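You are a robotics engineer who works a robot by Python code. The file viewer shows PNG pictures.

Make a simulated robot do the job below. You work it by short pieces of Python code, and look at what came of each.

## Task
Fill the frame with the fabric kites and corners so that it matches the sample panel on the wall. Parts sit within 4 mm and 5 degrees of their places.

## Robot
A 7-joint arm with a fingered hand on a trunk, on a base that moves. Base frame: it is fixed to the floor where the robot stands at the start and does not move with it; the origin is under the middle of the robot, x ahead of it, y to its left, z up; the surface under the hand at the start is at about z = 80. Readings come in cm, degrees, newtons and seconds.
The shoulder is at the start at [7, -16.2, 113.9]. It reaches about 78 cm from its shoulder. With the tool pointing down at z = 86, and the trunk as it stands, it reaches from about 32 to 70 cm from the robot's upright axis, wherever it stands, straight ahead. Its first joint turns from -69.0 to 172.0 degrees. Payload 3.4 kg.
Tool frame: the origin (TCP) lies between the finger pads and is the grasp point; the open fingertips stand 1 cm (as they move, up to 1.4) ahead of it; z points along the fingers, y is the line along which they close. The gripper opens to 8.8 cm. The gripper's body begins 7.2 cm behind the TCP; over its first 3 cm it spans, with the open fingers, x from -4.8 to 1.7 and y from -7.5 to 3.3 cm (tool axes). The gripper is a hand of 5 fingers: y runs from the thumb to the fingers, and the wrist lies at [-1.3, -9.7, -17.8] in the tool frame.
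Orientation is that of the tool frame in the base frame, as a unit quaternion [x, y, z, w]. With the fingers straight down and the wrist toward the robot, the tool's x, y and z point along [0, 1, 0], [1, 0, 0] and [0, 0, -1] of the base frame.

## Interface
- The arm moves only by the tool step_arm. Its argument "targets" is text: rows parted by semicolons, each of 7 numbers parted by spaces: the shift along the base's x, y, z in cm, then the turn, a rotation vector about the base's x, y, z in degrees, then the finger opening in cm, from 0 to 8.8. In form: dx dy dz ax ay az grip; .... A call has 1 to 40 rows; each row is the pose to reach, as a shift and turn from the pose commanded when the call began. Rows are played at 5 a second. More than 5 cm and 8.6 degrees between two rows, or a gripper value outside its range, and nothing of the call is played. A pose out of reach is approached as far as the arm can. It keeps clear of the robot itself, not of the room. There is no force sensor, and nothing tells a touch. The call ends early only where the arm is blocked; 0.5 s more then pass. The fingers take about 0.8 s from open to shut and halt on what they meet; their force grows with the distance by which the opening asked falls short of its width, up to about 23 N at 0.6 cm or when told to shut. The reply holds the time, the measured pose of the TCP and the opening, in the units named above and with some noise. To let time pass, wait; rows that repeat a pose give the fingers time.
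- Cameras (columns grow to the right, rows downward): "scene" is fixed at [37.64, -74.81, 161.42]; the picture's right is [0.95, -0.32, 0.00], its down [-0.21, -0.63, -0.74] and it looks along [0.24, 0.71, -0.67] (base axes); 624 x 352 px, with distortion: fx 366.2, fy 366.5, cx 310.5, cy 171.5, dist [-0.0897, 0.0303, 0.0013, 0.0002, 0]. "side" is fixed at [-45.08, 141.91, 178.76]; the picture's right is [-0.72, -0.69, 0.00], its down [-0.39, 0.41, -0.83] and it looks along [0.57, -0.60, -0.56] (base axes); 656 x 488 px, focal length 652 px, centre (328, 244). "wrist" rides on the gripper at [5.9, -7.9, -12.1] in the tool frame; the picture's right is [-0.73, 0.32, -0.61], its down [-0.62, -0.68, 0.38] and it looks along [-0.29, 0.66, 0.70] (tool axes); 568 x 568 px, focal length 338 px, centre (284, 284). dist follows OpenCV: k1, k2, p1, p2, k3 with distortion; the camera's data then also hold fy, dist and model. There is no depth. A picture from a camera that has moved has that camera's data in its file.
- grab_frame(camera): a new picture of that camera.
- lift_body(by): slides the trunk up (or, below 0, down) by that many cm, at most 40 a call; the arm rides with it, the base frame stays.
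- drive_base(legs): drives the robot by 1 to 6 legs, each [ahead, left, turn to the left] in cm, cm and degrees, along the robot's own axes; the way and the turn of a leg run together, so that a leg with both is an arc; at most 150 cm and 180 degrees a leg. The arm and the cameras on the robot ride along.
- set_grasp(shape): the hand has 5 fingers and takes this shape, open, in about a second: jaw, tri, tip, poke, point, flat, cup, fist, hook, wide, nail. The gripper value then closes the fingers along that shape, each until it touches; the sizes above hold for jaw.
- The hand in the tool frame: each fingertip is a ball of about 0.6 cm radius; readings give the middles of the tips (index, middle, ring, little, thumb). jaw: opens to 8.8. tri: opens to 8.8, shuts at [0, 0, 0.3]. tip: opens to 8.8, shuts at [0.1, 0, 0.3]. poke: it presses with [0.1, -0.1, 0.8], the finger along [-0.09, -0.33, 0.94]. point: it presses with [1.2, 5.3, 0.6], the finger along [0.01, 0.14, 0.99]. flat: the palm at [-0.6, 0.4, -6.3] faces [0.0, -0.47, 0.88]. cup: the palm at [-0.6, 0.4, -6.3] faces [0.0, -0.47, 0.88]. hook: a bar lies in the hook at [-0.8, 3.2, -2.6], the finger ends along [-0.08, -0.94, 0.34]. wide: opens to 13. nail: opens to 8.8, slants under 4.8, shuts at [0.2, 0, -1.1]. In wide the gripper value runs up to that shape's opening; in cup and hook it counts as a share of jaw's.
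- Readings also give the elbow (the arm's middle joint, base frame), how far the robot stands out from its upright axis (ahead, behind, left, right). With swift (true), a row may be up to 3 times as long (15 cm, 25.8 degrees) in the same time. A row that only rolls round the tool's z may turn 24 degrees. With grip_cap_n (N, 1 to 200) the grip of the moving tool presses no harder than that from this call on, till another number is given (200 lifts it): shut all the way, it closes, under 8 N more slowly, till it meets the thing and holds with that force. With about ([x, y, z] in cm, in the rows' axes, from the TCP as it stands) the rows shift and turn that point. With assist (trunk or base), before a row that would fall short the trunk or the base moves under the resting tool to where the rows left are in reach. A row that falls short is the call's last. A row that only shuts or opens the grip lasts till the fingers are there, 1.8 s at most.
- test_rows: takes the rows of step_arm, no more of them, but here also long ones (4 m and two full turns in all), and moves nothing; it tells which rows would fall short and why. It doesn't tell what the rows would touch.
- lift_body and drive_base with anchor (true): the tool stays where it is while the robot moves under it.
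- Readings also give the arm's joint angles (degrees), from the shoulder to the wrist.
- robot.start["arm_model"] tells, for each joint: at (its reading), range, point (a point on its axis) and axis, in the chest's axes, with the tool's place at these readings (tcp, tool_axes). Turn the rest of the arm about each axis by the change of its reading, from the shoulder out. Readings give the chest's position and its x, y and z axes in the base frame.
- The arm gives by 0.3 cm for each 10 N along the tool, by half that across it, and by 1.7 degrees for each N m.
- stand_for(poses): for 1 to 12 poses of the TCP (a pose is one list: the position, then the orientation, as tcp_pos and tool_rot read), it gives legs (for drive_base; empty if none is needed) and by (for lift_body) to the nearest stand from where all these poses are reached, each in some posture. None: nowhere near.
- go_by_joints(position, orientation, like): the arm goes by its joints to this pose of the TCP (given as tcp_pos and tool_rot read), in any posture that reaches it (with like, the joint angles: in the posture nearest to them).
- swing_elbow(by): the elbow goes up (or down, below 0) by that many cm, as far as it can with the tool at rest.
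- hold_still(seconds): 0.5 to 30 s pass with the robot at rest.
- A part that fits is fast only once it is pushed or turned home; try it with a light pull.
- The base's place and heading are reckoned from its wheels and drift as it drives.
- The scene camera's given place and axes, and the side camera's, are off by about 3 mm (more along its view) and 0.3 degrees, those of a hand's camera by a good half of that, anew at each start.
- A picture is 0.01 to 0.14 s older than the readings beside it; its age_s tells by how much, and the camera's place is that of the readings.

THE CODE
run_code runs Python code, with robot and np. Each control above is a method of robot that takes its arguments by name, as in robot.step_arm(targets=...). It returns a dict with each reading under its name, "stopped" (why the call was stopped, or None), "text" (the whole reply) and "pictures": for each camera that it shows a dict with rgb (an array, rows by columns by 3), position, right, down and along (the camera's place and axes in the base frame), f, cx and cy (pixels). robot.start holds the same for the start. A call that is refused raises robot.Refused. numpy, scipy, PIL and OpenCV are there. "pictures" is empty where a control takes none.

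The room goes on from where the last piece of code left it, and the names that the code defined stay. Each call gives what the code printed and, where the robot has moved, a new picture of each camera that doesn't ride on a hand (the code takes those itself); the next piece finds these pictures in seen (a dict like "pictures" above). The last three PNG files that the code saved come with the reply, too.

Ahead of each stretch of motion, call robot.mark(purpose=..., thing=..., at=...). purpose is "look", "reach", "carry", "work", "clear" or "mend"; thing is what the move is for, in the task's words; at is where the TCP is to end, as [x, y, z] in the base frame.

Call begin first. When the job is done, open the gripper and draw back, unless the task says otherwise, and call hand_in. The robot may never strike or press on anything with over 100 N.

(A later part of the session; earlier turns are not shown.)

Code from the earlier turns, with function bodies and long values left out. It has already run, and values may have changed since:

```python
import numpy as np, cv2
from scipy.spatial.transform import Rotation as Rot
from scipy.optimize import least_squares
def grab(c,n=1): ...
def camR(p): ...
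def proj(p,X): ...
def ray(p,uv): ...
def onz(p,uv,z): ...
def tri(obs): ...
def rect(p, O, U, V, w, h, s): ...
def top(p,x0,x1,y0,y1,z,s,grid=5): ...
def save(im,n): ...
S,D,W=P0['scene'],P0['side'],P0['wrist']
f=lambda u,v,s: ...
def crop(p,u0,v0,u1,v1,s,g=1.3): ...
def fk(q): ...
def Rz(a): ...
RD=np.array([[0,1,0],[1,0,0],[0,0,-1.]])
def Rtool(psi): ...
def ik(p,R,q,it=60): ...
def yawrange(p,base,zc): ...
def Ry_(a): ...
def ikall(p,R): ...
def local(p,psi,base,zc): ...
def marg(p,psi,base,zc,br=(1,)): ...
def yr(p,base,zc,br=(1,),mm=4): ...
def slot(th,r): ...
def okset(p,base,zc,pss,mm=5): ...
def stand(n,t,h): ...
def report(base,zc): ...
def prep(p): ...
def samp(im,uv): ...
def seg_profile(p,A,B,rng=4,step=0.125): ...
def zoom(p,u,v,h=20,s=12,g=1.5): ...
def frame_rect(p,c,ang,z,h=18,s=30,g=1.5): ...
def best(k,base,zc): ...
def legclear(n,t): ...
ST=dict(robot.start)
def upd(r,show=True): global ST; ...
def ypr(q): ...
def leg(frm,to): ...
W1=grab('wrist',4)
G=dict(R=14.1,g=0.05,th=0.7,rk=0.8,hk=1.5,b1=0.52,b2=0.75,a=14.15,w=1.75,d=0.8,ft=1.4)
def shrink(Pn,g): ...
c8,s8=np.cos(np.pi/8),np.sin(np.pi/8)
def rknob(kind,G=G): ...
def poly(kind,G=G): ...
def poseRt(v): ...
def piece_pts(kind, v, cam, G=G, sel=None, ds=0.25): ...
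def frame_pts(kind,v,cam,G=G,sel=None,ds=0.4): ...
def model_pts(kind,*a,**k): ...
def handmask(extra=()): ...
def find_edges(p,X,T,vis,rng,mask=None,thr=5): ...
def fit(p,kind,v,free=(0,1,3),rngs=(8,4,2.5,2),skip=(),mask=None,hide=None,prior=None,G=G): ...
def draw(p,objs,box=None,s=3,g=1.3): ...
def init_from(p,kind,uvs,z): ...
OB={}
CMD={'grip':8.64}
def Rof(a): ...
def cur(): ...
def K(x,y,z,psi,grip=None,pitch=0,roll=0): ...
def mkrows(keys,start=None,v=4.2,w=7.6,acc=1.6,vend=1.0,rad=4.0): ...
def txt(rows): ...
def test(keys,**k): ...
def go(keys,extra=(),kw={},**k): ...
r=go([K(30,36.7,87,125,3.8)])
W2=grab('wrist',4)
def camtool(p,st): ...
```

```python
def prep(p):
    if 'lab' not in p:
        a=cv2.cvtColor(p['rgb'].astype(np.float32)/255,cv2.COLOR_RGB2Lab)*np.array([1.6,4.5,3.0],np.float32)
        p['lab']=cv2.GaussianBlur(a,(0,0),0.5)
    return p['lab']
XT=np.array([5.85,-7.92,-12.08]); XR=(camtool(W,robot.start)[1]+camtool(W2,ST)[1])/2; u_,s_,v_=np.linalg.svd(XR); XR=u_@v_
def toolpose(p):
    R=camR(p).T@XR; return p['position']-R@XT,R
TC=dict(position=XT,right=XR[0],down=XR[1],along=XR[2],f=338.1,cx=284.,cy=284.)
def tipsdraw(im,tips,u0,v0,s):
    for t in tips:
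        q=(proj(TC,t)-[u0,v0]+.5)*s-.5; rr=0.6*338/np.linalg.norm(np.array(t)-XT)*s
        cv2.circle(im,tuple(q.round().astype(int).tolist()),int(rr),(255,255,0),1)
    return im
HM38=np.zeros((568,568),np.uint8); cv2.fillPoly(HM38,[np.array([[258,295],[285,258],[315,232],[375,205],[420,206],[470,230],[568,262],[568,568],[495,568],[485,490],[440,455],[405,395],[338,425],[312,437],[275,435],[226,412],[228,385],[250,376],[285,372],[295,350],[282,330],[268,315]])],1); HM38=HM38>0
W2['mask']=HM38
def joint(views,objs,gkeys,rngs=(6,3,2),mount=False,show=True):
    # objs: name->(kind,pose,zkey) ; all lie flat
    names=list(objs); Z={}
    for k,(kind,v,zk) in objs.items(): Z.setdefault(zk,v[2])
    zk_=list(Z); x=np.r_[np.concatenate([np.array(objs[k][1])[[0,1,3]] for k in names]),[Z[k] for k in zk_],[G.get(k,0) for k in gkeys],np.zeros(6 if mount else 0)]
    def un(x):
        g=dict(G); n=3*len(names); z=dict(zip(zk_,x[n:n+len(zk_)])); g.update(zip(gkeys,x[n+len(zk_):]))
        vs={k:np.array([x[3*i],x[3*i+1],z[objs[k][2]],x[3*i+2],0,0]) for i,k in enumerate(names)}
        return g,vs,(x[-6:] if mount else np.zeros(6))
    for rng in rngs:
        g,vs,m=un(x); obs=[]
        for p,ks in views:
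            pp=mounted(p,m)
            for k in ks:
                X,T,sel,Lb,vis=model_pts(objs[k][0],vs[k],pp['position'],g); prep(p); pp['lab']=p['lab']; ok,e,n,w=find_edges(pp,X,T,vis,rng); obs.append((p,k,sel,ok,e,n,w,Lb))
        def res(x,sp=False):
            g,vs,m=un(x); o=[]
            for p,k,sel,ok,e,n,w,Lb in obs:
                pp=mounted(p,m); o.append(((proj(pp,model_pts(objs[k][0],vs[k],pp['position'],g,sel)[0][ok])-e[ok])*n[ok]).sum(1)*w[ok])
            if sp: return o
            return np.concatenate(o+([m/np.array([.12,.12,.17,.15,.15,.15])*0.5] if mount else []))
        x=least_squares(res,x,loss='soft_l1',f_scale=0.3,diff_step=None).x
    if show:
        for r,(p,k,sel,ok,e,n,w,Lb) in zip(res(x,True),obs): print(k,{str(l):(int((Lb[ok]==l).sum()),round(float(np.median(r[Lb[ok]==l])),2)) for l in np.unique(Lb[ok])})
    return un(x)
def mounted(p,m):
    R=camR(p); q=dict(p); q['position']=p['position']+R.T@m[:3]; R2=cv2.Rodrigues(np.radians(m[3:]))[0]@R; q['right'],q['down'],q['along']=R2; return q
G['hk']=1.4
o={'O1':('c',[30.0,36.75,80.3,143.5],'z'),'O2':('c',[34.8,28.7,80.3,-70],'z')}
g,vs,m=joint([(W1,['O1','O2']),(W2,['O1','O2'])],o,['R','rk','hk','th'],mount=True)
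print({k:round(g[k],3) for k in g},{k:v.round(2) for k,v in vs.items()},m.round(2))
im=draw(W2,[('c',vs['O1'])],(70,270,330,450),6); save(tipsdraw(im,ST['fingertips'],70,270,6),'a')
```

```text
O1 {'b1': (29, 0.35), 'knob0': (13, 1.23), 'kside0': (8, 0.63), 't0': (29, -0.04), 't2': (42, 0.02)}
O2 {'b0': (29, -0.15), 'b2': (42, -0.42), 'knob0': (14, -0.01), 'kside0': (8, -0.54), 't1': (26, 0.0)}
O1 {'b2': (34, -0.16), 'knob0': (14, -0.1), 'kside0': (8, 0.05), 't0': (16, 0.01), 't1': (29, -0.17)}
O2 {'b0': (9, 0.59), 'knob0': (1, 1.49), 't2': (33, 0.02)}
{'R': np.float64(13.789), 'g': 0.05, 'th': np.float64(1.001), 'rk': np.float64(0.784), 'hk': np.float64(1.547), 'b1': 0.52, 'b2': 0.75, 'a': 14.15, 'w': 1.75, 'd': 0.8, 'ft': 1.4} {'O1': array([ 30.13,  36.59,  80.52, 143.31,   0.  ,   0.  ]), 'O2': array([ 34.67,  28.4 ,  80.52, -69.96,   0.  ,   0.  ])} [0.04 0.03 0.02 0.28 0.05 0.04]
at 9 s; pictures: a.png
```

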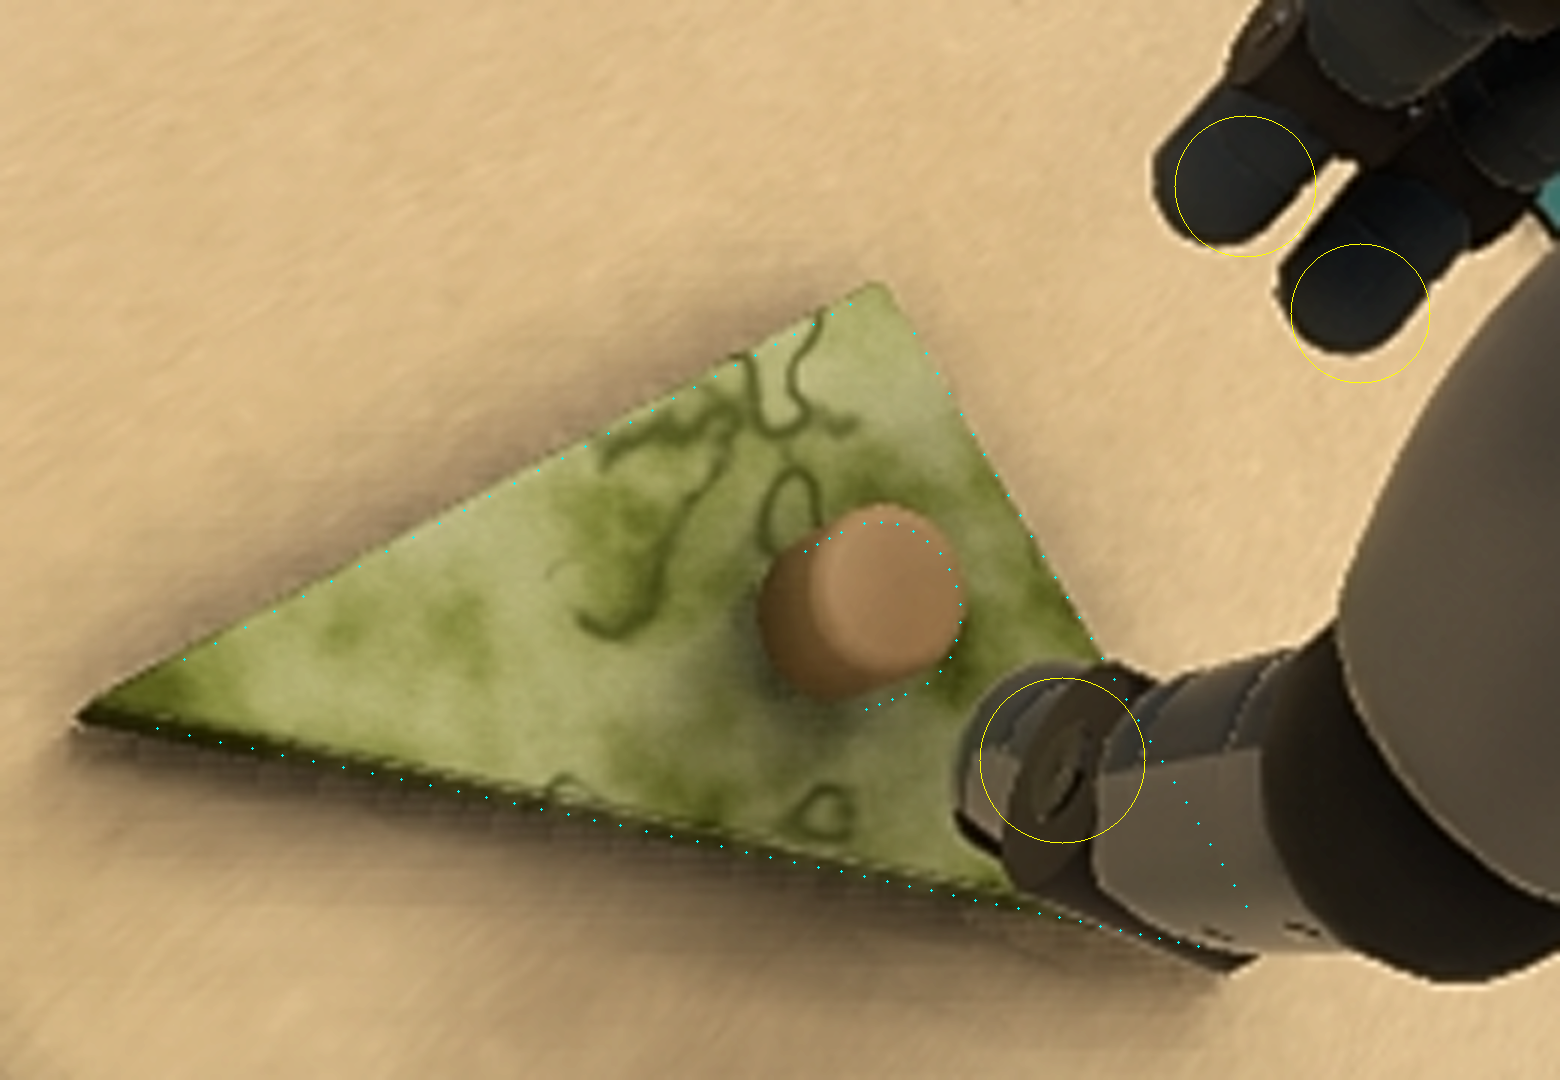

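```python
tp,tR=toolpose(W2); print(tp,ypr(Rot.from_matrix(tR).as_quat()))
kn=onz(W2,f(433,737,2),81.85)[0]; print(kn)
kn=kn-tR@[0.17,0.05,0]
def cur():
    p=robot.grab_frame(camera='wrist')['pictures']['wrist']; tp,tR=toolpose(p); a=ypr(Rot.from_matrix(tR).as_quat())
    if a[0]<-110: a[0]+=360
    return np.r_[tp,a,CMD['grip']]
r=go([K(kn[0],kn[1],81.6,125)],v=2.5,acc=1.2,vend=0.5); print(r['fingertips'],cur().round(2))
W3=grab('wrist',4); W3['mask']=HM38
save(tipsdraw(crop(W3,130,220,390,450,5),ST['fingertips'],130,220,5),'a')
save(crop(seen['side'],370,230,440,300,10),'b') if 0 else None
```

```text
[30.18010225 36.73624814 86.94257699] [124.76, -0.12, 0.14]
[29.98110519 36.65666935 81.85      ]
stopped None t 9.9 tcp [30.04, 36.88, 81.9] yaw/tilt [125.28, -0.07, -0.14] grip 3.77 q [77.9, 6.5, -116.6, 79.8, 94.1, -24.5, -18.3] base [4.49, -1.07, 38.1] chest 120.5
[[0.75, 2.48, 0.41], [-0.81, 2.31, 0.27], [-2.09, -0.61, -4.59], [-3.15, -0.67, -5.17], [0.09, -2.46, 0.2]] [ 2.9760e+01  3.6860e+01  8.1810e+01  1.2529e+02 -2.0000e-01 -1.0000e-01
  3.8000e+00]
at 10 s; pictures: scene, side, a.png
```

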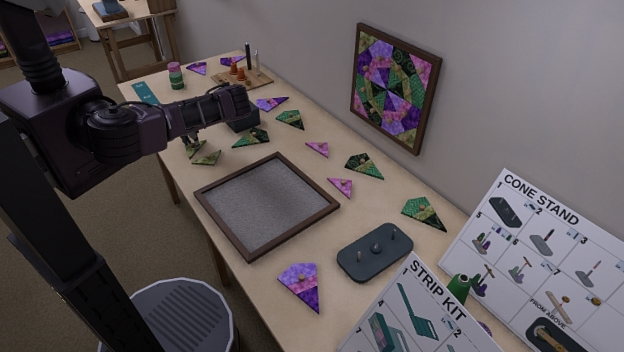

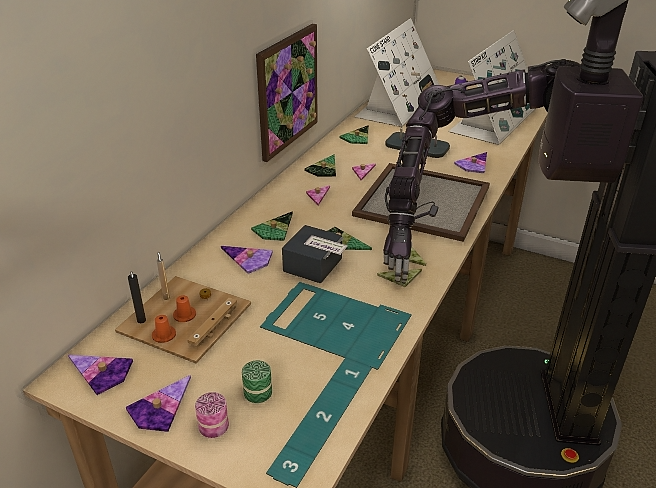

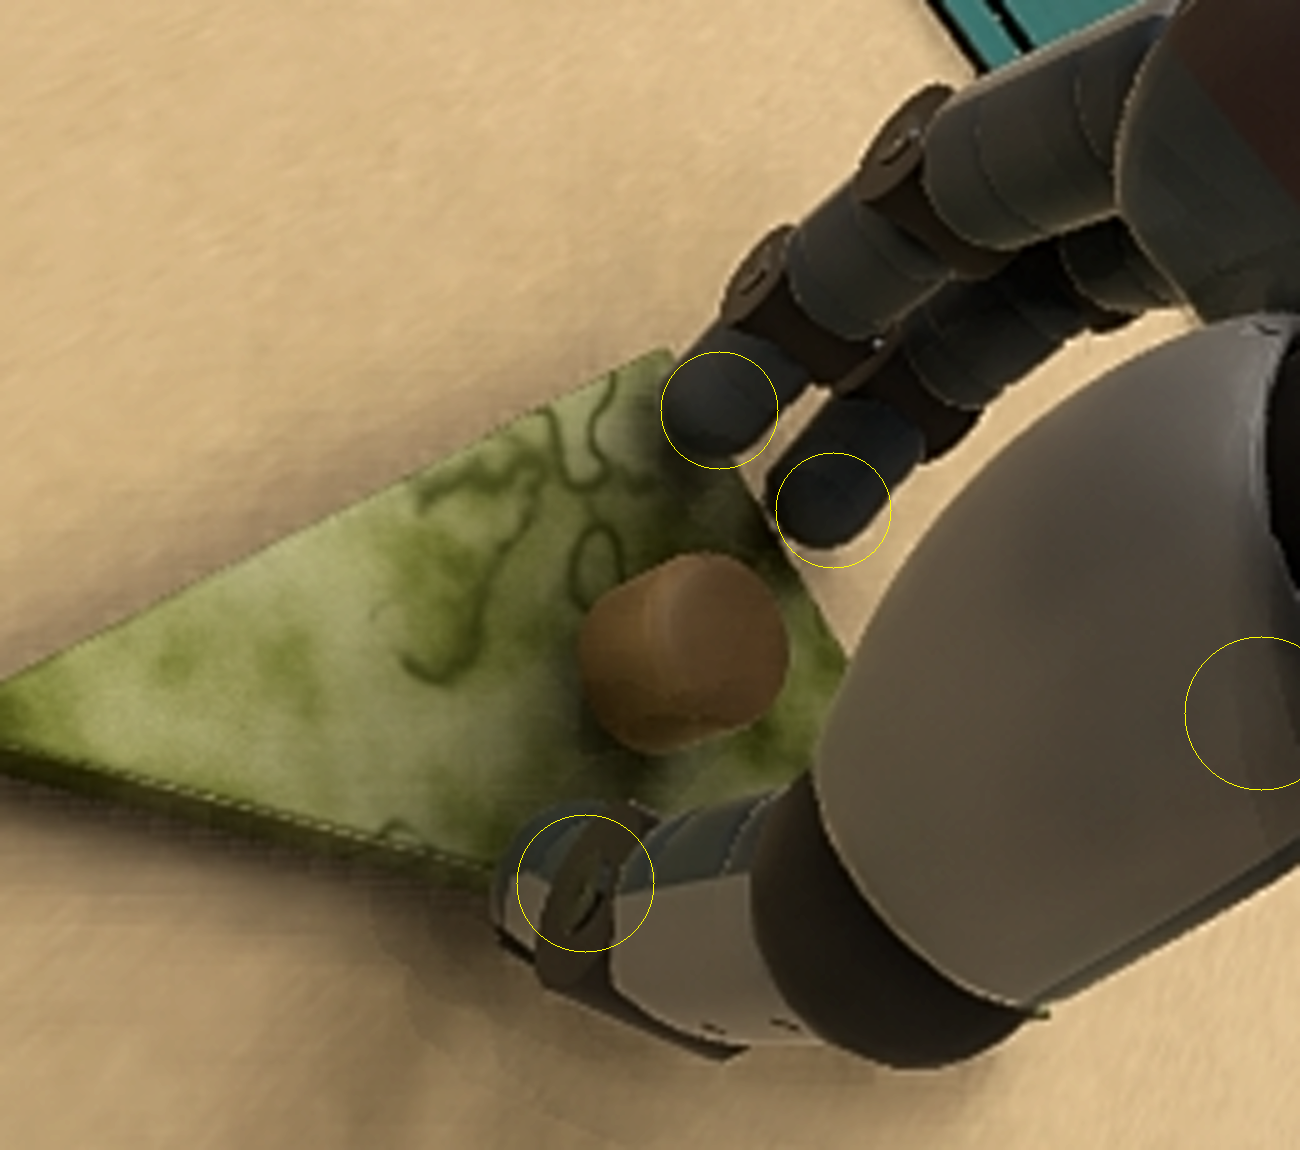

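```python
np.set_printoptions(suppress=True,linewidth=170)
G.update(g=0.1,th=0.8,hk=1.5,rk=0.8)
for p in (W1,W2,W3):
    v,i=fit(p,'c',[30.1,36.6,80.5,143.4],free=(0,1,2,3),rngs=(8,4,2.5)); print(v.round(2),i,'tool',toolpose(p)[0].round(2))
sift=cv2.SIFT_create(3000,contrastThreshold=0.02)
def matches(a,b,ratio=0.75):
    ka,da=sift.detectAndCompute(cv2.cvtColor(a['rgb'],cv2.COLOR_RGB2GRAY),(~a['mask']).astype(np.uint8)); kb,db=sift.detectAndCompute(cv2.cvtColor(b['rgb'],cv2.COLOR_RGB2GRAY),(~b['mask']).astype(np.uint8))
    mm=[m for m,n in cv2.BFMatcher().knnMatch(da,db,k=2) if m.distance<ratio*n.distance]
    return np.array([ka[m.queryIdx].pt for m in mm]),np.array([kb[m.trainIdx].pt for m in mm])
A,B=matches(W2,W3); print(len(A))
def epi(x):
    q=mounted(W3,x); da=ray(W2,A); db=ray(q,B); t=q['position']-W2['position']; nn=np.cross(t,da); nn/=np.linalg.norm(nn,axis=1,keepdims=True)
    return np.r_[(nn*db).sum(1)*338,(np.linalg.norm(t)-np.linalg.norm(W3['position']-W2['position']))*10]
print(np.median(np.abs(epi(np.zeros(6))))); s=least_squares(epi,np.zeros(6),loss='cauchy',f_scale=0.3); print(s.x.round(3),np.median(np.abs(s.fun)),mounted(W3,s.x)['position']-W3['position'])
v,i=fit(W3,'c',[30.1,36.6,80.5,143.4],free=(0,1,2,3),rngs=(8,4,2.5))
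save(draw(W3,[('c',v)],(80,250,360,450),5),'a')
```

```text
[ 30.18  36.8   80.57 143.44   0.     0.  ] {'n': 108, 'of': 122, 'rms': 0.24, 'sd': [0.03, 0.014, 0.109, 0.14], 'per': {'b1': (28, 0.01), 'knob0': (2, 1.58), 'kside0': (7, 0.68), 't0': (29, -0.01), 't2': (42, -0.03)}} tool [ 27.75  32.87 110.04]
[ 30.02  36.5   80.71 143.49   0.     0.  ] {'n': 100, 'of': 100, 'rms': 0.27, 'sd': [0.006, 0.017, 0.033, 0.106], 'per': {'b2': (33, -0.19), 'knob0': (14, -0.26), 'kside0': (8, 0.4), 't0': (16, 0.06), 't1': (29, 0.11)}} tool [30.18 36.74 86.94]
[ 29.74  36.72  80.57 143.57   0.     0.  ] {'n': 67, 'of': 69, 'rms': 0.22, 'sd': [0.006, 0.02, 0.029, 0.12], 'per': {'b2': (16, -0.11), 'knob0': (14, -0.01), 'kside0': (8, 0.07), 't1': (29, 0.04)}} tool [29.76 36.86 81.81]
149
0.7500837008368126
[ 0.014  0.198 -0.082  0.18   0.065  0.171] 0.16565427530037044 [ 0.19601904 -0.08627316 -0.01053768]
at 10 s; pictures: a.png
```

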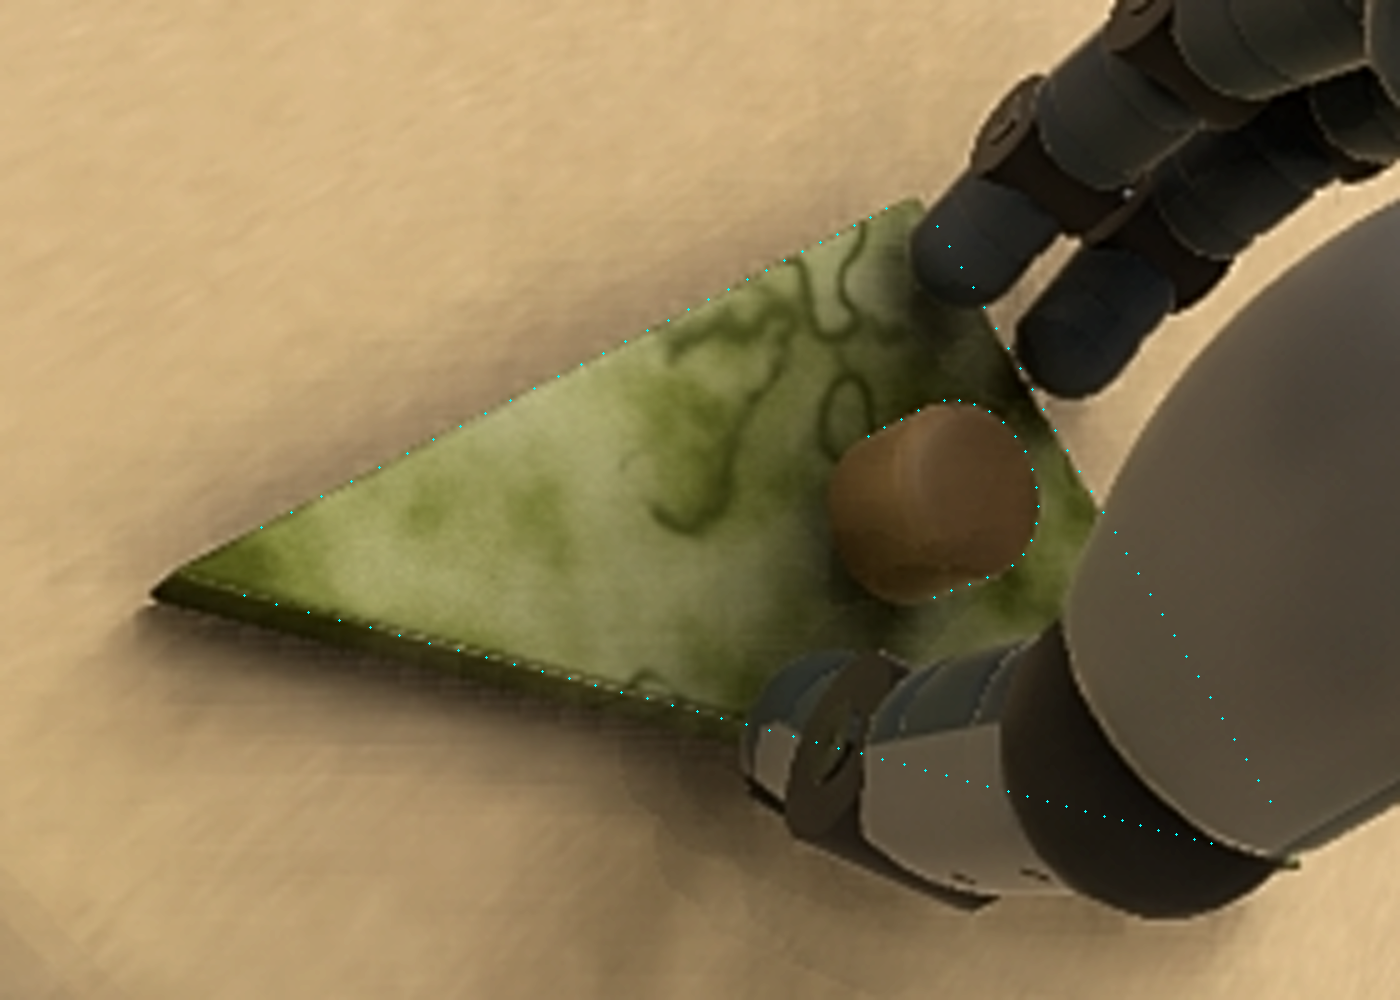

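```python
r=upd(robot.step_arm(targets='0 0 0 0 0 0 0',grip_cap_n=15)); CMD['grip']=0.; print(r['fingertips'],cur().round(2))
W4=grab('wrist',4)
save(tipsdraw(crop(W4,80,220,390,450,5),ST['fingertips'],80,220,5),'a')
```

```text
stopped None t 10.9 tcp [29.81, 37.02, 81.87] yaw/tilt [125.28, -0.33, -0.1] grip 2.65 q [77.9, 6.5, -116.5, 79.9, 94.1, -24.4, -18.2] base [4.49, -1.07, 38.1] chest 120.45
[[0.86, 1.95, 0.42], [-0.77, 1.42, 0.29], [-2.09, -0.61, -4.59], [-3.15, -0.67, -5.17], [-0.01, -2.39, 0.29]] [ 29.84  36.87  81.86 125.28  -0.2   -0.05   0.  ]
at 12 s; pictures: scene, side, a.png
```

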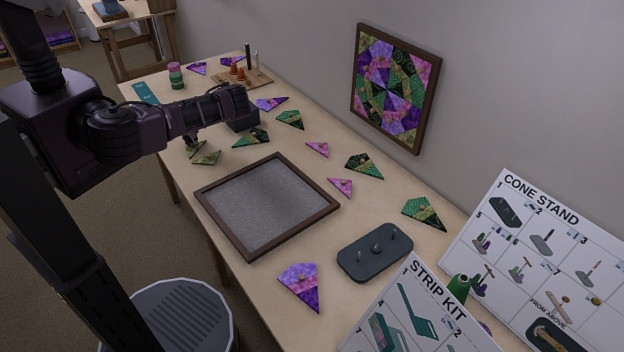

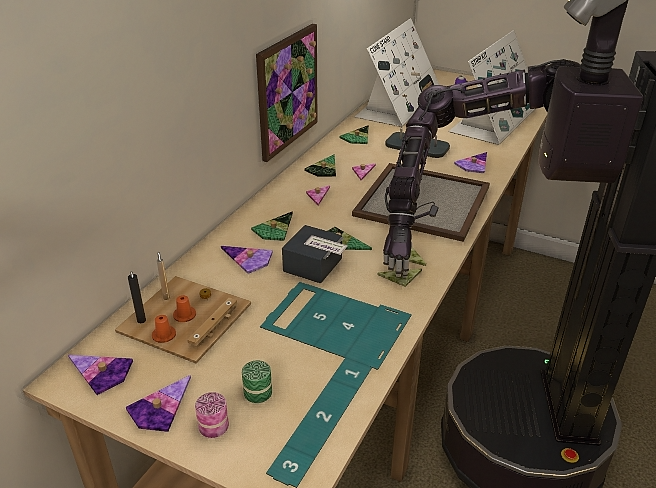

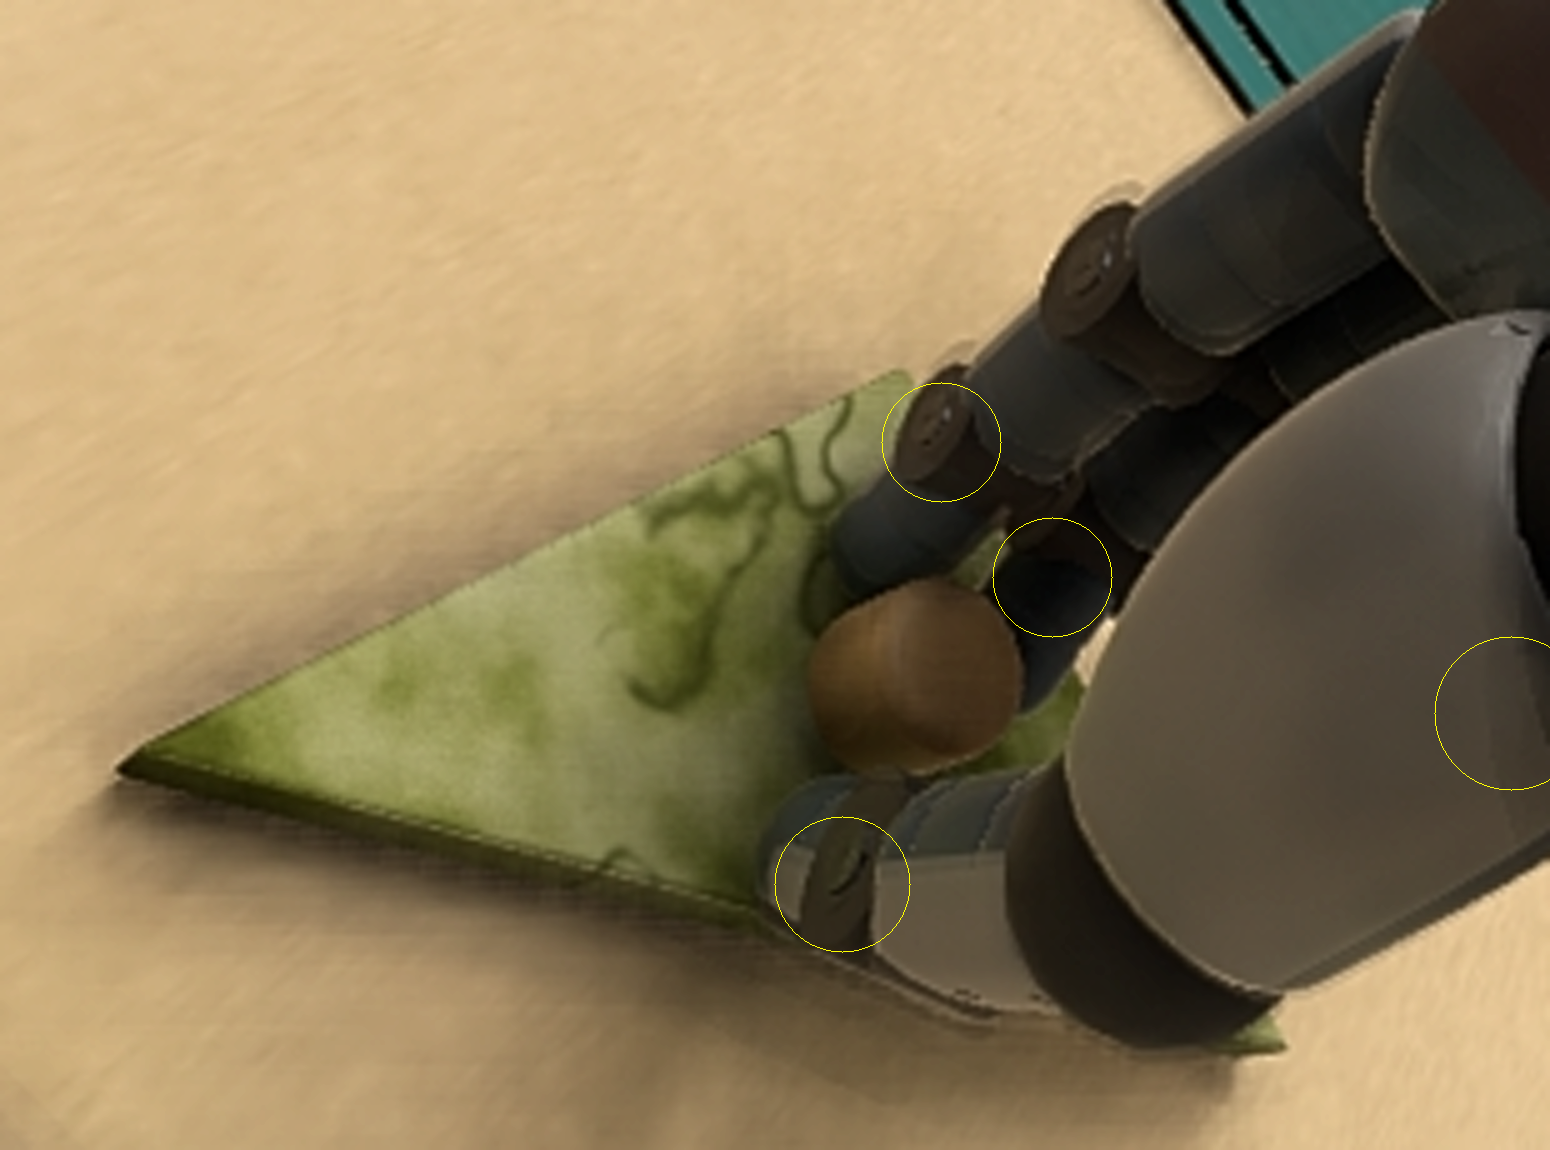

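```python
W4=grab('wrist',4)
r=robot.test_rows(targets='0 0 0 0 0 0 0'); print(r['text']); print(cur().round(2))
save(crop(W4,80,220,390,450,5,1.6),'a')
```

```text
every row is in reach
fingertips at the last pose, as now bent (base frame): [[29.2, 36.8, 81.2], [30.5, 37.5, 81.3], [32.1, 37.5, 86.2], [32.9, 38.0, 86.9], [31.3, 35.0, 81.3]]
[ 29.84  36.89  81.87 125.28  -0.11  -0.08   0.  ]
at 12 s; pictures: scene, side, a.png
```

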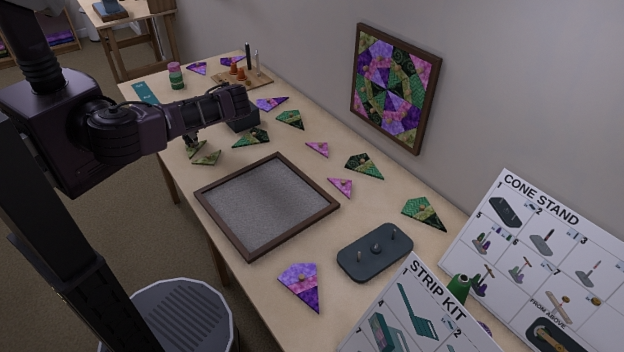

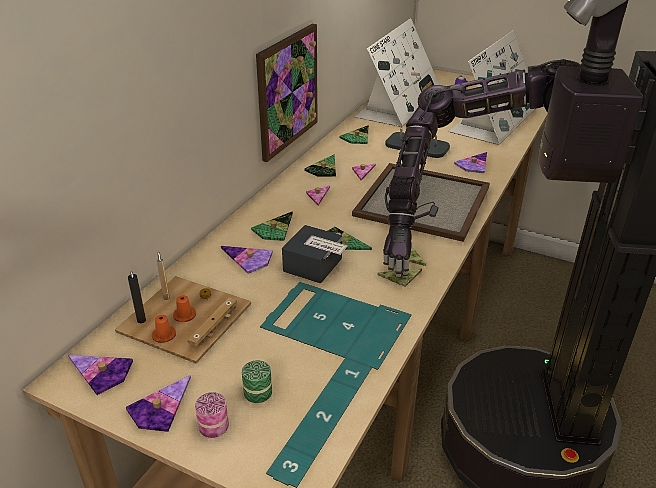

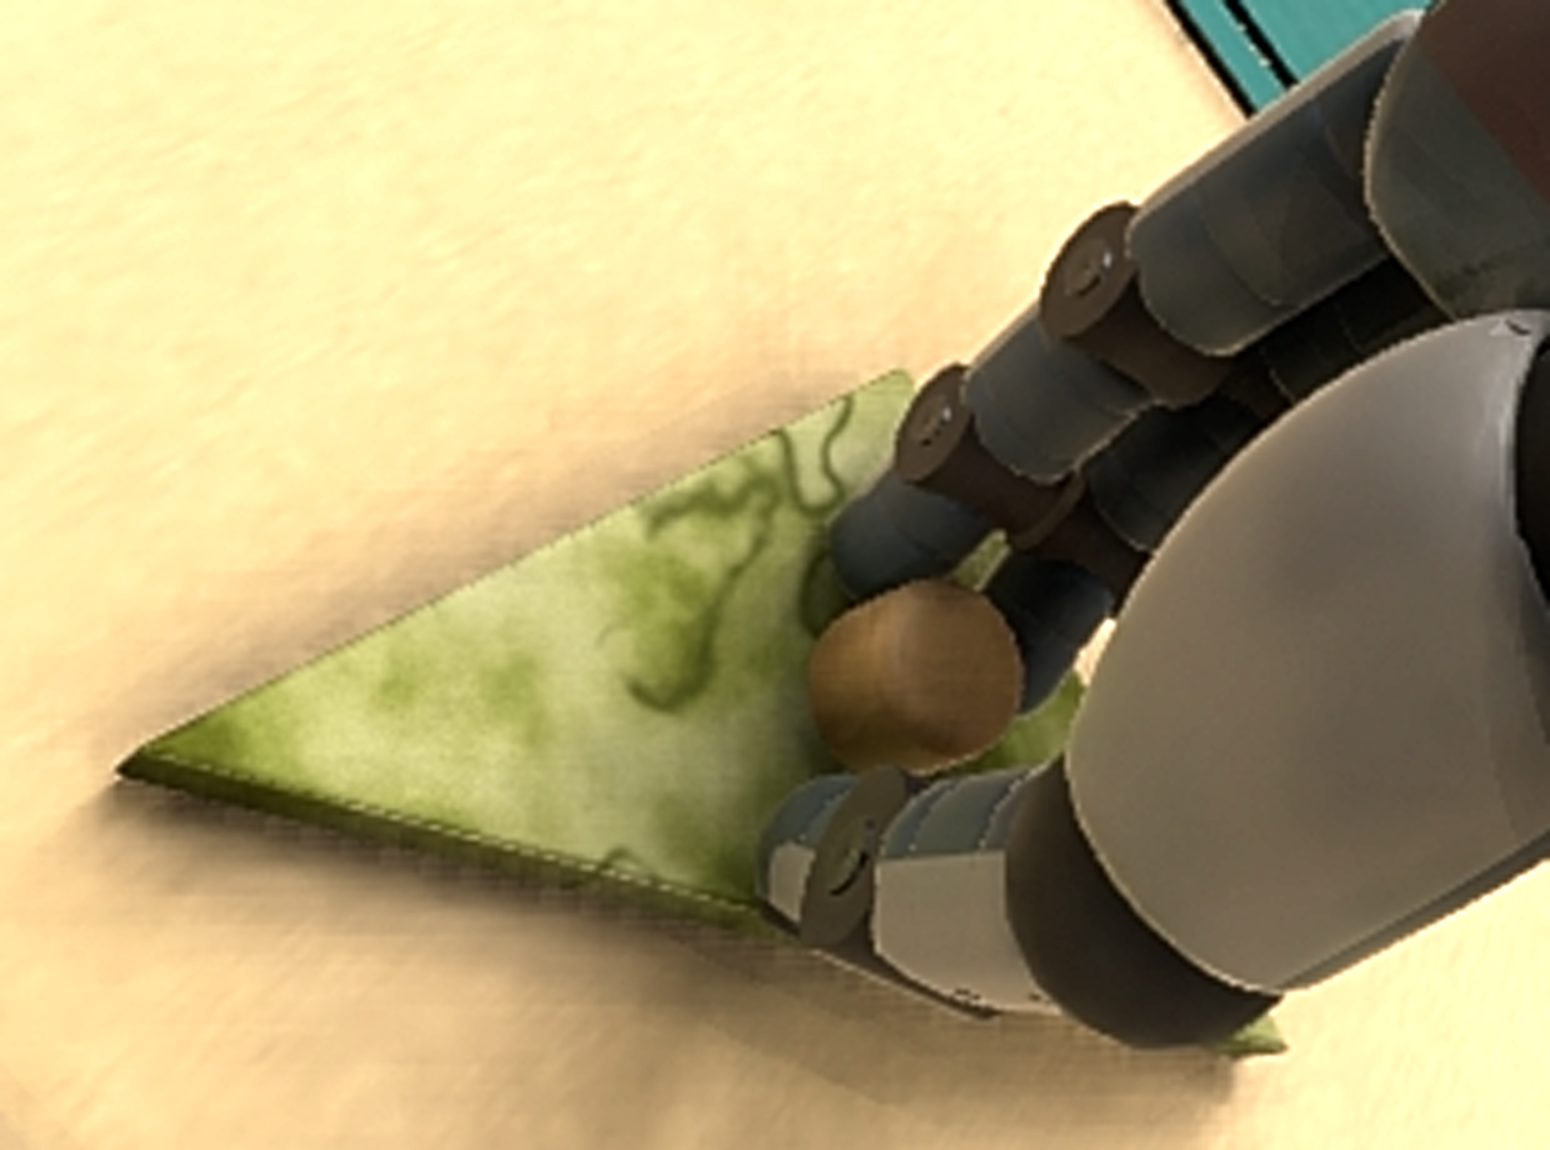

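```python
robot.mark(purpose='mend',thing='olive corner',at=[29.9,36.9,82.1])
r=upd(robot.step_arm(targets='0 0 0.25 0 0 0 0; 0 0 0.45 0 0 0 0; 0 0 0.45 0 0 0 0; 0 0 0.45 0 0 0 0')); print(r['fingertips'],cur().round(2))
W4=grab('wrist',4)
save(tipsdraw(crop(W4,80,220,390,450,5,1.5),ST['fingertips'],80,220,5),'a')
```

```text
stopped None t 13.2 tcp [30.12, 36.91, 82.17] yaw/tilt [125.28, -0.07, -0.14] grip 0.42 q [78.4, 6.8, -116.5, 80.5, 93.9, -24.7, -17.8] base [4.5, -1.07, 38.1] chest 120.52
[[0.77, 0.34, 0.32], [-0.58, 0.1, 0.36], [-2.09, -0.5, -5.43], [-3.08, -0.6, -5.8], [0.13, -1.77, 0.27]] [ 30.04  36.75  82.03 125.26  -0.08  -0.01   0.  ]
at 13 s; pictures: scene, side, a.png
```

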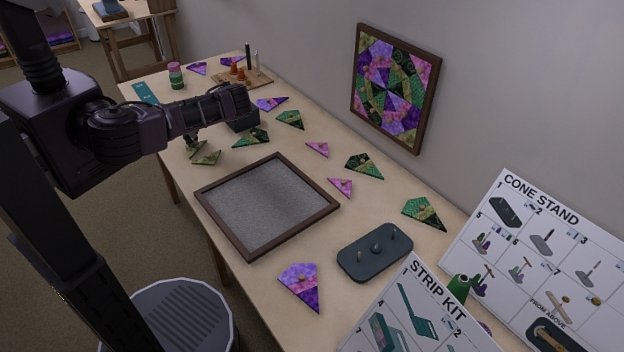

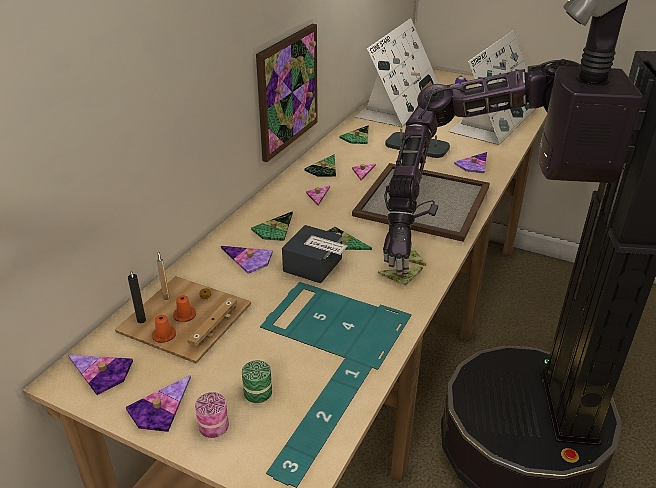

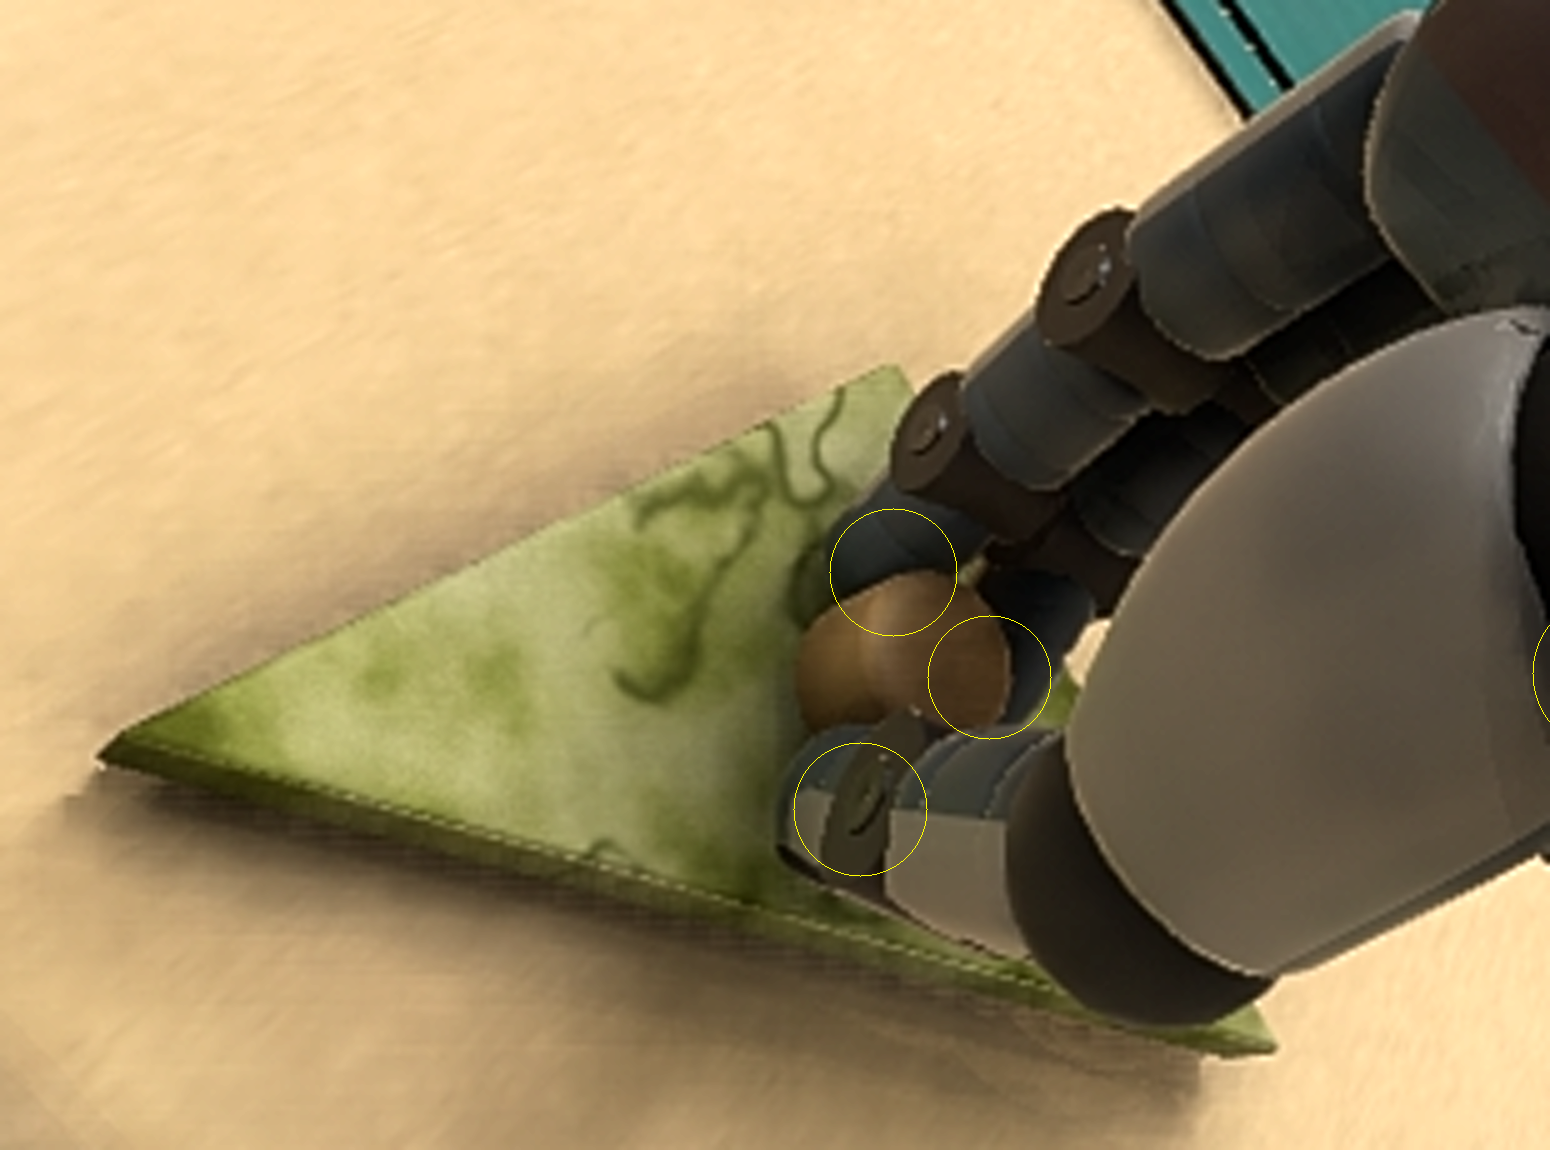

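```python
def piece_pts(kind,v,cam,G=G,sel=None,ds=0.22):
    R,t=poseRt(v); Pn=poly(kind,G); cl=R.T@(cam-t); n=len(Pn)
    if sel is None:
        sel=[]
        for i in range(n):
            a,b=Pn[i],Pn[(i+1)%n]; L=np.linalg.norm(b-a); nn=np.array([(b-a)[1],-(b-a)[0]])/L
            s=np.arange(0.35,L-0.3,ds)/L; face=(cl[:2]-a)@nn; dist=np.linalg.norm(cl-np.r_[(a+b)/2,0])
            wpx=G['th']*face/np.hypot(face,cl[2])*338/dist
            if wpx<0.3: sel.append(('t',i,s))
            elif wpx<2.8: sel.append(('s',i,s))
            else: sel.append(('w',i,s)); sel.append(('b',i,s))
        if kind=='k':
            for key in('b1','b2'): sel.append((key,0,np.linspace(.1,.9,20)))
        an=np.arctan2(-cl[1],-cl[0])
        sel.append(('knob',0,an+np.linspace(-1.4,1.4,12))); sel.append(('kbase',0,an+np.pi+np.linspace(-1.3,1.3,10))); sel.append(('kside',0,an))
    X=[];T=[];Lb=[]
    for ty,i,s in sel:
        if ty in('t','s','w','b'):
            a,b=Pn[i],Pn[(i+1)%n]; x=np.c_[a+s[:,None]*(b-a),np.full(len(s),0 if ty in'tw' else -G['th'])]; tt=np.tile(np.r_[(b-a)/np.linalg.norm(b-a),0],(len(s),1))
        elif ty in('b1','b2'):
            r=G[ty]*G['R']; x=np.c_[np.full(len(s),r*c8-rknob('k',G)),(2*s-1)*r*s8,np.zeros(len(s))]; tt=np.tile([0,1.,0],(len(s),1)); ty='l'+ty[1]; i=''
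        elif ty in('knob','kbase'):
            x=np.c_[G['rk']*np.cos(s)+G.get('ko'+kind,0),G['rk']*np.sin(s),np.full(len(s),G['hk'] if ty=='knob' else 0)]; tt=np.c_[-np.sin(s),np.cos(s),0*s]
        elif ty=='kside':
            aa=np.repeat([s+np.pi/2,s-np.pi/2],4); x=np.c_[G['rk']*np.cos(aa)+G.get('ko'+kind,0),G['rk']*np.sin(aa),np.tile(np.linspace(.2,.8,4),2)*G['hk']]; tt=np.tile([0,0,1.],(8,1))
        X.append(x);T.append(tt);Lb+=[ty+str(i)]*len(x)
    X=np.vstack(X);T=np.vstack(T); vis=np.ones(len(X),bool); isk=np.array([l[0]=='k' for l in Lb])
    for zz in np.linspace(0,G['hk'],5):
        k=(zz-X[:,2])/(cl[2]-X[:,2]); Y=X[:,:2]+k[:,None]*(cl[:2]-X[:,:2]); vis&=(np.linalg.norm(Y,axis=1)>G['rk']+.25)|isk
    return X@R.T+t,T@R.T,sel,np.array(Lb),vis
def frame_pts(kind,v,cam,G=G,sel=None,ds=0.3):
    R,t=poseRt(v); cl=R.T@(cam-t)
    if sel is None:
        sel=[]
        for i in range(4):
            c=Rz(-90*i)@cl; s=np.arange(-13.5,13.51,ds)
            for r,sg,ss,top_,wall,bot,hh in((14.15,-1,s,'fi','fw','ff',G['d']),(15.9,1,s*1.12,'fo','fv','fb',G['ft'])):
                face=sg*(c[0]-r); wpx=hh*face/np.hypot(face,c[2])*338/np.sqrt(face**2+c[2]**2+(ss-c[1])**2)
                for ty,m in((top_,wpx<0.2),(wall,wpx>2.8),(bot,wpx>1.5)):
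                    if m.any(): sel.append((ty,i,ss[m]))
    X=[];T=[];Lb=[]
    for ty,i,s in sel:
        r=G['a'] if ty in('fi','ff','fw') else G['a']+G['w']; z={'ff':-G['d'],'fb':-G['ft']}.get(ty,0)
        X.append(np.c_[np.full(len(s),r),s,np.full(len(s),z)]@Rz(90*i).T); T.append(np.tile(Rz(90*i)@[0,1,0],(len(s),1))); Lb+=[ty+str(i)]*len(s)
    X=np.vstack(X)
    return X@R.T+t,np.vstack(T)@R.T,sel,np.array(Lb),np.ones(len(X),bool)
POL={'w':-1,'b':1,'s':1,'fw':1,'ff':-1,'fi':-1,'fo':1,'fv':-1,'fb':1}
def find_edges(p,X,T,vis,rng,Lb,thr=5):
    uv=proj(p,X); t=proj(p,X+0.05*T)-uv; t/=np.linalg.norm(t,axis=1,keepdims=True)+1e-12; n=np.c_[-t[:,1],t[:,0]]
    no=np.cross(T,[0,0,1.]); sg=np.sign(((proj(p,X+0.05*no)-uv)*n).sum(1)); sg[sg==0]=1; n=n*sg[:,None]
    pol=np.array([POL.get(l.rstrip('0123456789'),0) for l in Lb])
    H,Wd=p['rgb'].shape[:2]; ok=vis&(uv[:,0]>4)&(uv[:,0]<Wd-5)&(uv[:,1]>4)&(uv[:,1]<H-5)&((X-p['position'])@p['along']>2)
    mask=p.get('mask')
    if mask is not None:
        ii=np.clip(np.nan_to_num(uv).round(),0,[Wd-1,H-1]).astype(int); ok&=~mask[ii[:,1],ii[:,0]]
    o=np.arange(-rng-1,rng+1.01,0.25); im=prep(p); uvc=np.clip(np.nan_to_num(uv),-50,1000)
    pr=sum(samp(im,uvc[:,None]+o[None,:,None]*n[:,None]+k*t[:,None]) for k in(-3,-2,-1,0,1,2,3))/7
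    dv=pr[:,4:]-pr[:,:-4]; g=np.linalg.norm(dv,axis=2); oo=o[2:-2]
    g=g*np.where(pol[:,None]==0,1,np.clip(0.5+pol[:,None]*dv[...,0]/(g+1e-6)*2.5,0,1))
    j=(g*np.exp(-0.5*(oo/(1.3*rng))**2)).argmax(1); idx=np.arange(len(j))
    for _ in range(3):
        j=np.clip(j,1,len(oo)-2); j=j+(g[idx,j+1]>g[idx,j])*1-((g[idx,j-1]>g[idx,j])&(g[idx,j+1]<=g[idx,j]))*1
    ok&=(j>1)&(j<len(oo)-2); j=np.clip(j,2,len(oo)-3)
    a,b,c=g[idx,j-2],g[idx,j],g[idx,j+2]; off=oo[j]+0.5*np.clip(0.5*(a-c)/np.minimum(a-2*b+c,-1e-6),-1,1)
    ok&=b>thr
    return ok,uv+off[:,None]*n,n,np.minimum(b/15,1)*np.where([l[0]=='s' for l in Lb],0.5,1)
def fit(p,kind,v,free=(0,1,3),rngs=(8,4,2.5,2),skip=(),hide=None,prior=None,gk=(),G=G,vp=None):
    v=np.r_[v,np.zeros(6-len(v))].astype(float); free=list(free); v0=v.copy() if vp is None else np.array(vp,float); g=dict(G); nf=len(free)
    for rng in rngs:
        X,T,sel,Lb,vis=model_pts(kind,v,p['position'],g)
        vis=vis&~np.array([any(l.startswith(s) for s in skip) for l in Lb])
        if hide is not None: vis&=~hide(X)
        ok,e,n,w=find_edges(p,X,T,vis,rng,Lb)
        def res(x):
            vv=v.copy(); vv[free]=x[:nf]; g.update(zip(gk,x[nf:]))
            return ((proj(p,model_pts(kind,vv,p['position'],g,sel)[0][ok])-e[ok])*n[ok]).sum(1)*w[ok]
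        pw=np.r_[(np.zeros(6) if prior is None else np.array(prior,float))[free],np.full(len(gk),0.5)]
        x=np.r_[v[free],[g.get(k,0) for k in gk]]; x0=np.r_[v0[free],[G.get(k,0) for k in gk]]
        for it in range(8):
            r=res(x); J=np.array([(res(x+1e-3*np.eye(len(x))[k])-r)/1e-3 for k in range(len(x))]).T
            ww=1/(1+(r/(max(0.4,rng/5)))**2); Hh=J.T@(J*ww[:,None])+np.diag(pw**2+1e-6)
            x=x-np.linalg.solve(Hh,J.T@(ww*r)+pw**2*(x-x0))
        v[free]=x[:nf]; r=res(x)/w[ok]
    inl=np.abs(r)<1
    info=dict(n=int(inl.sum()),of=int(ok.sum()),rms=round(float(np.sqrt(np.mean(r[inl]**2))),2),sd=(np.sqrt(np.diag(np.linalg.inv(Hh)))*0.5).round(3).tolist(),per=' '.join('%s:%d/%.1f'%(l,(inl&(Lb[ok]==l)).sum(),np.median(r[Lb[ok]==l])) for l in np.unique(Lb[ok])))
    if gk: info['g']={k:round(float(g[k]),3) for k in gk}
    return v,info
def pm(*polys):
    m=np.zeros((568,568),np.uint8)
    for q in polys: cv2.fillPoly(m,[np.array(q)],1)
    return m>0
HMC=pm([[243,335],[246,318],[256,300],[264,290],[284,278],[290,262],[318,236],[375,205],[420,206],[470,230],[568,262],[568,568],[495,568],[485,490],[440,455],[405,395],[388,396],[345,417],[325,428],[300,426],[282,415],[250,404],[232,394],[233,372],[243,362]])
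W4['mask']=HMC; G.update(th=0.9)
for p in (W1,W2,W3):
    v,i=fit(p,'c',[30.0,36.6,80.8,143.4],free=(0,1,2,3),rngs=(8,4,2.5),gk=('th','hk','rk','koc')); print(v.round(2),i,'tool',toolpose(p)[0].round(2))
v4,i=fit(W4,'c',[30.1,36.4,81,143.4],free=range(6),rngs=(10,8,4,2.5),skip=('kside',)); print(v4.round(2),i)
save(draw(W4,[('c',v4)],(80,250,360,450),5),'a'); save(draw(W3,[('c',v)],(80,250,360,450),5),'b')
```

```text
[ 30.13  36.78  80.72 143.39   0.     0.  ] {'n': 146, 'of': 146, 'rms': 0.15, 'sd': [0.094, 0.041, 0.244, 0.132, 0.198, 0.159, 0.021, 0.018], 'per': 'kbase0:10/0.0 knob0:12/0.0 kside0:8/0.1 s1:34/-0.0 t0:34/0.0 t2:48/0.0', 'g': {'th': 1.457, 'hk': 1.134, 'rk': 0.751, 'koc': 0.09}} tool [ 27.75  32.87 110.04]
[ 30.11  36.17  81.22 143.43   0.     0.  ] {'n': 147, 'of': 154, 'rms': 0.23, 'sd': [0.005, 0.012, 0.026, 0.069, 0.041, 0.033, 0.009, 0.011], 'per': 'b2:38/-0.0 kbase0:0/2.0 knob0:12/0.0 kside0:8/-0.0 t0:19/0.0 t1:34/-0.0 w2:36/-0.0', 'g': {'th': 0.724, 'hk': 1.484, 'rk': 0.763, 'koc': 0.141}} tool [30.18 36.74 86.94]
[ 29.92  36.1   81.63 143.5    0.     0.  ] {'n': 100, 'of': 102, 'rms': 0.19, 'sd': [0.007, 0.017, 0.04, 0.092, 0.035, 0.038, 0.007, 0.011], 'per': 'b2:20/-0.0 kbase0:10/0.1 knob0:12/0.0 kside0:8/0.2 t1:33/-0.0 w2:17/-0.0', 'g': {'th': 0.7, 'hk': 1.022, 'rk': 0.754, 'koc': 0.234}} tool [29.76 36.86 81.81]
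[ 30.11  35.1   82.73 143.94  -4.64  10.11] {'n': 52, 'of': 54, 'rms': 0.18, 'sd': [0.051, 0.232, 0.442, 1.292, 0.624, 7.542], 'per': 'b2:14/-0.0 kbase0:4/-0.0 w2:34/-0.0'}
at 13 s; pictures: a.png, b.png
```

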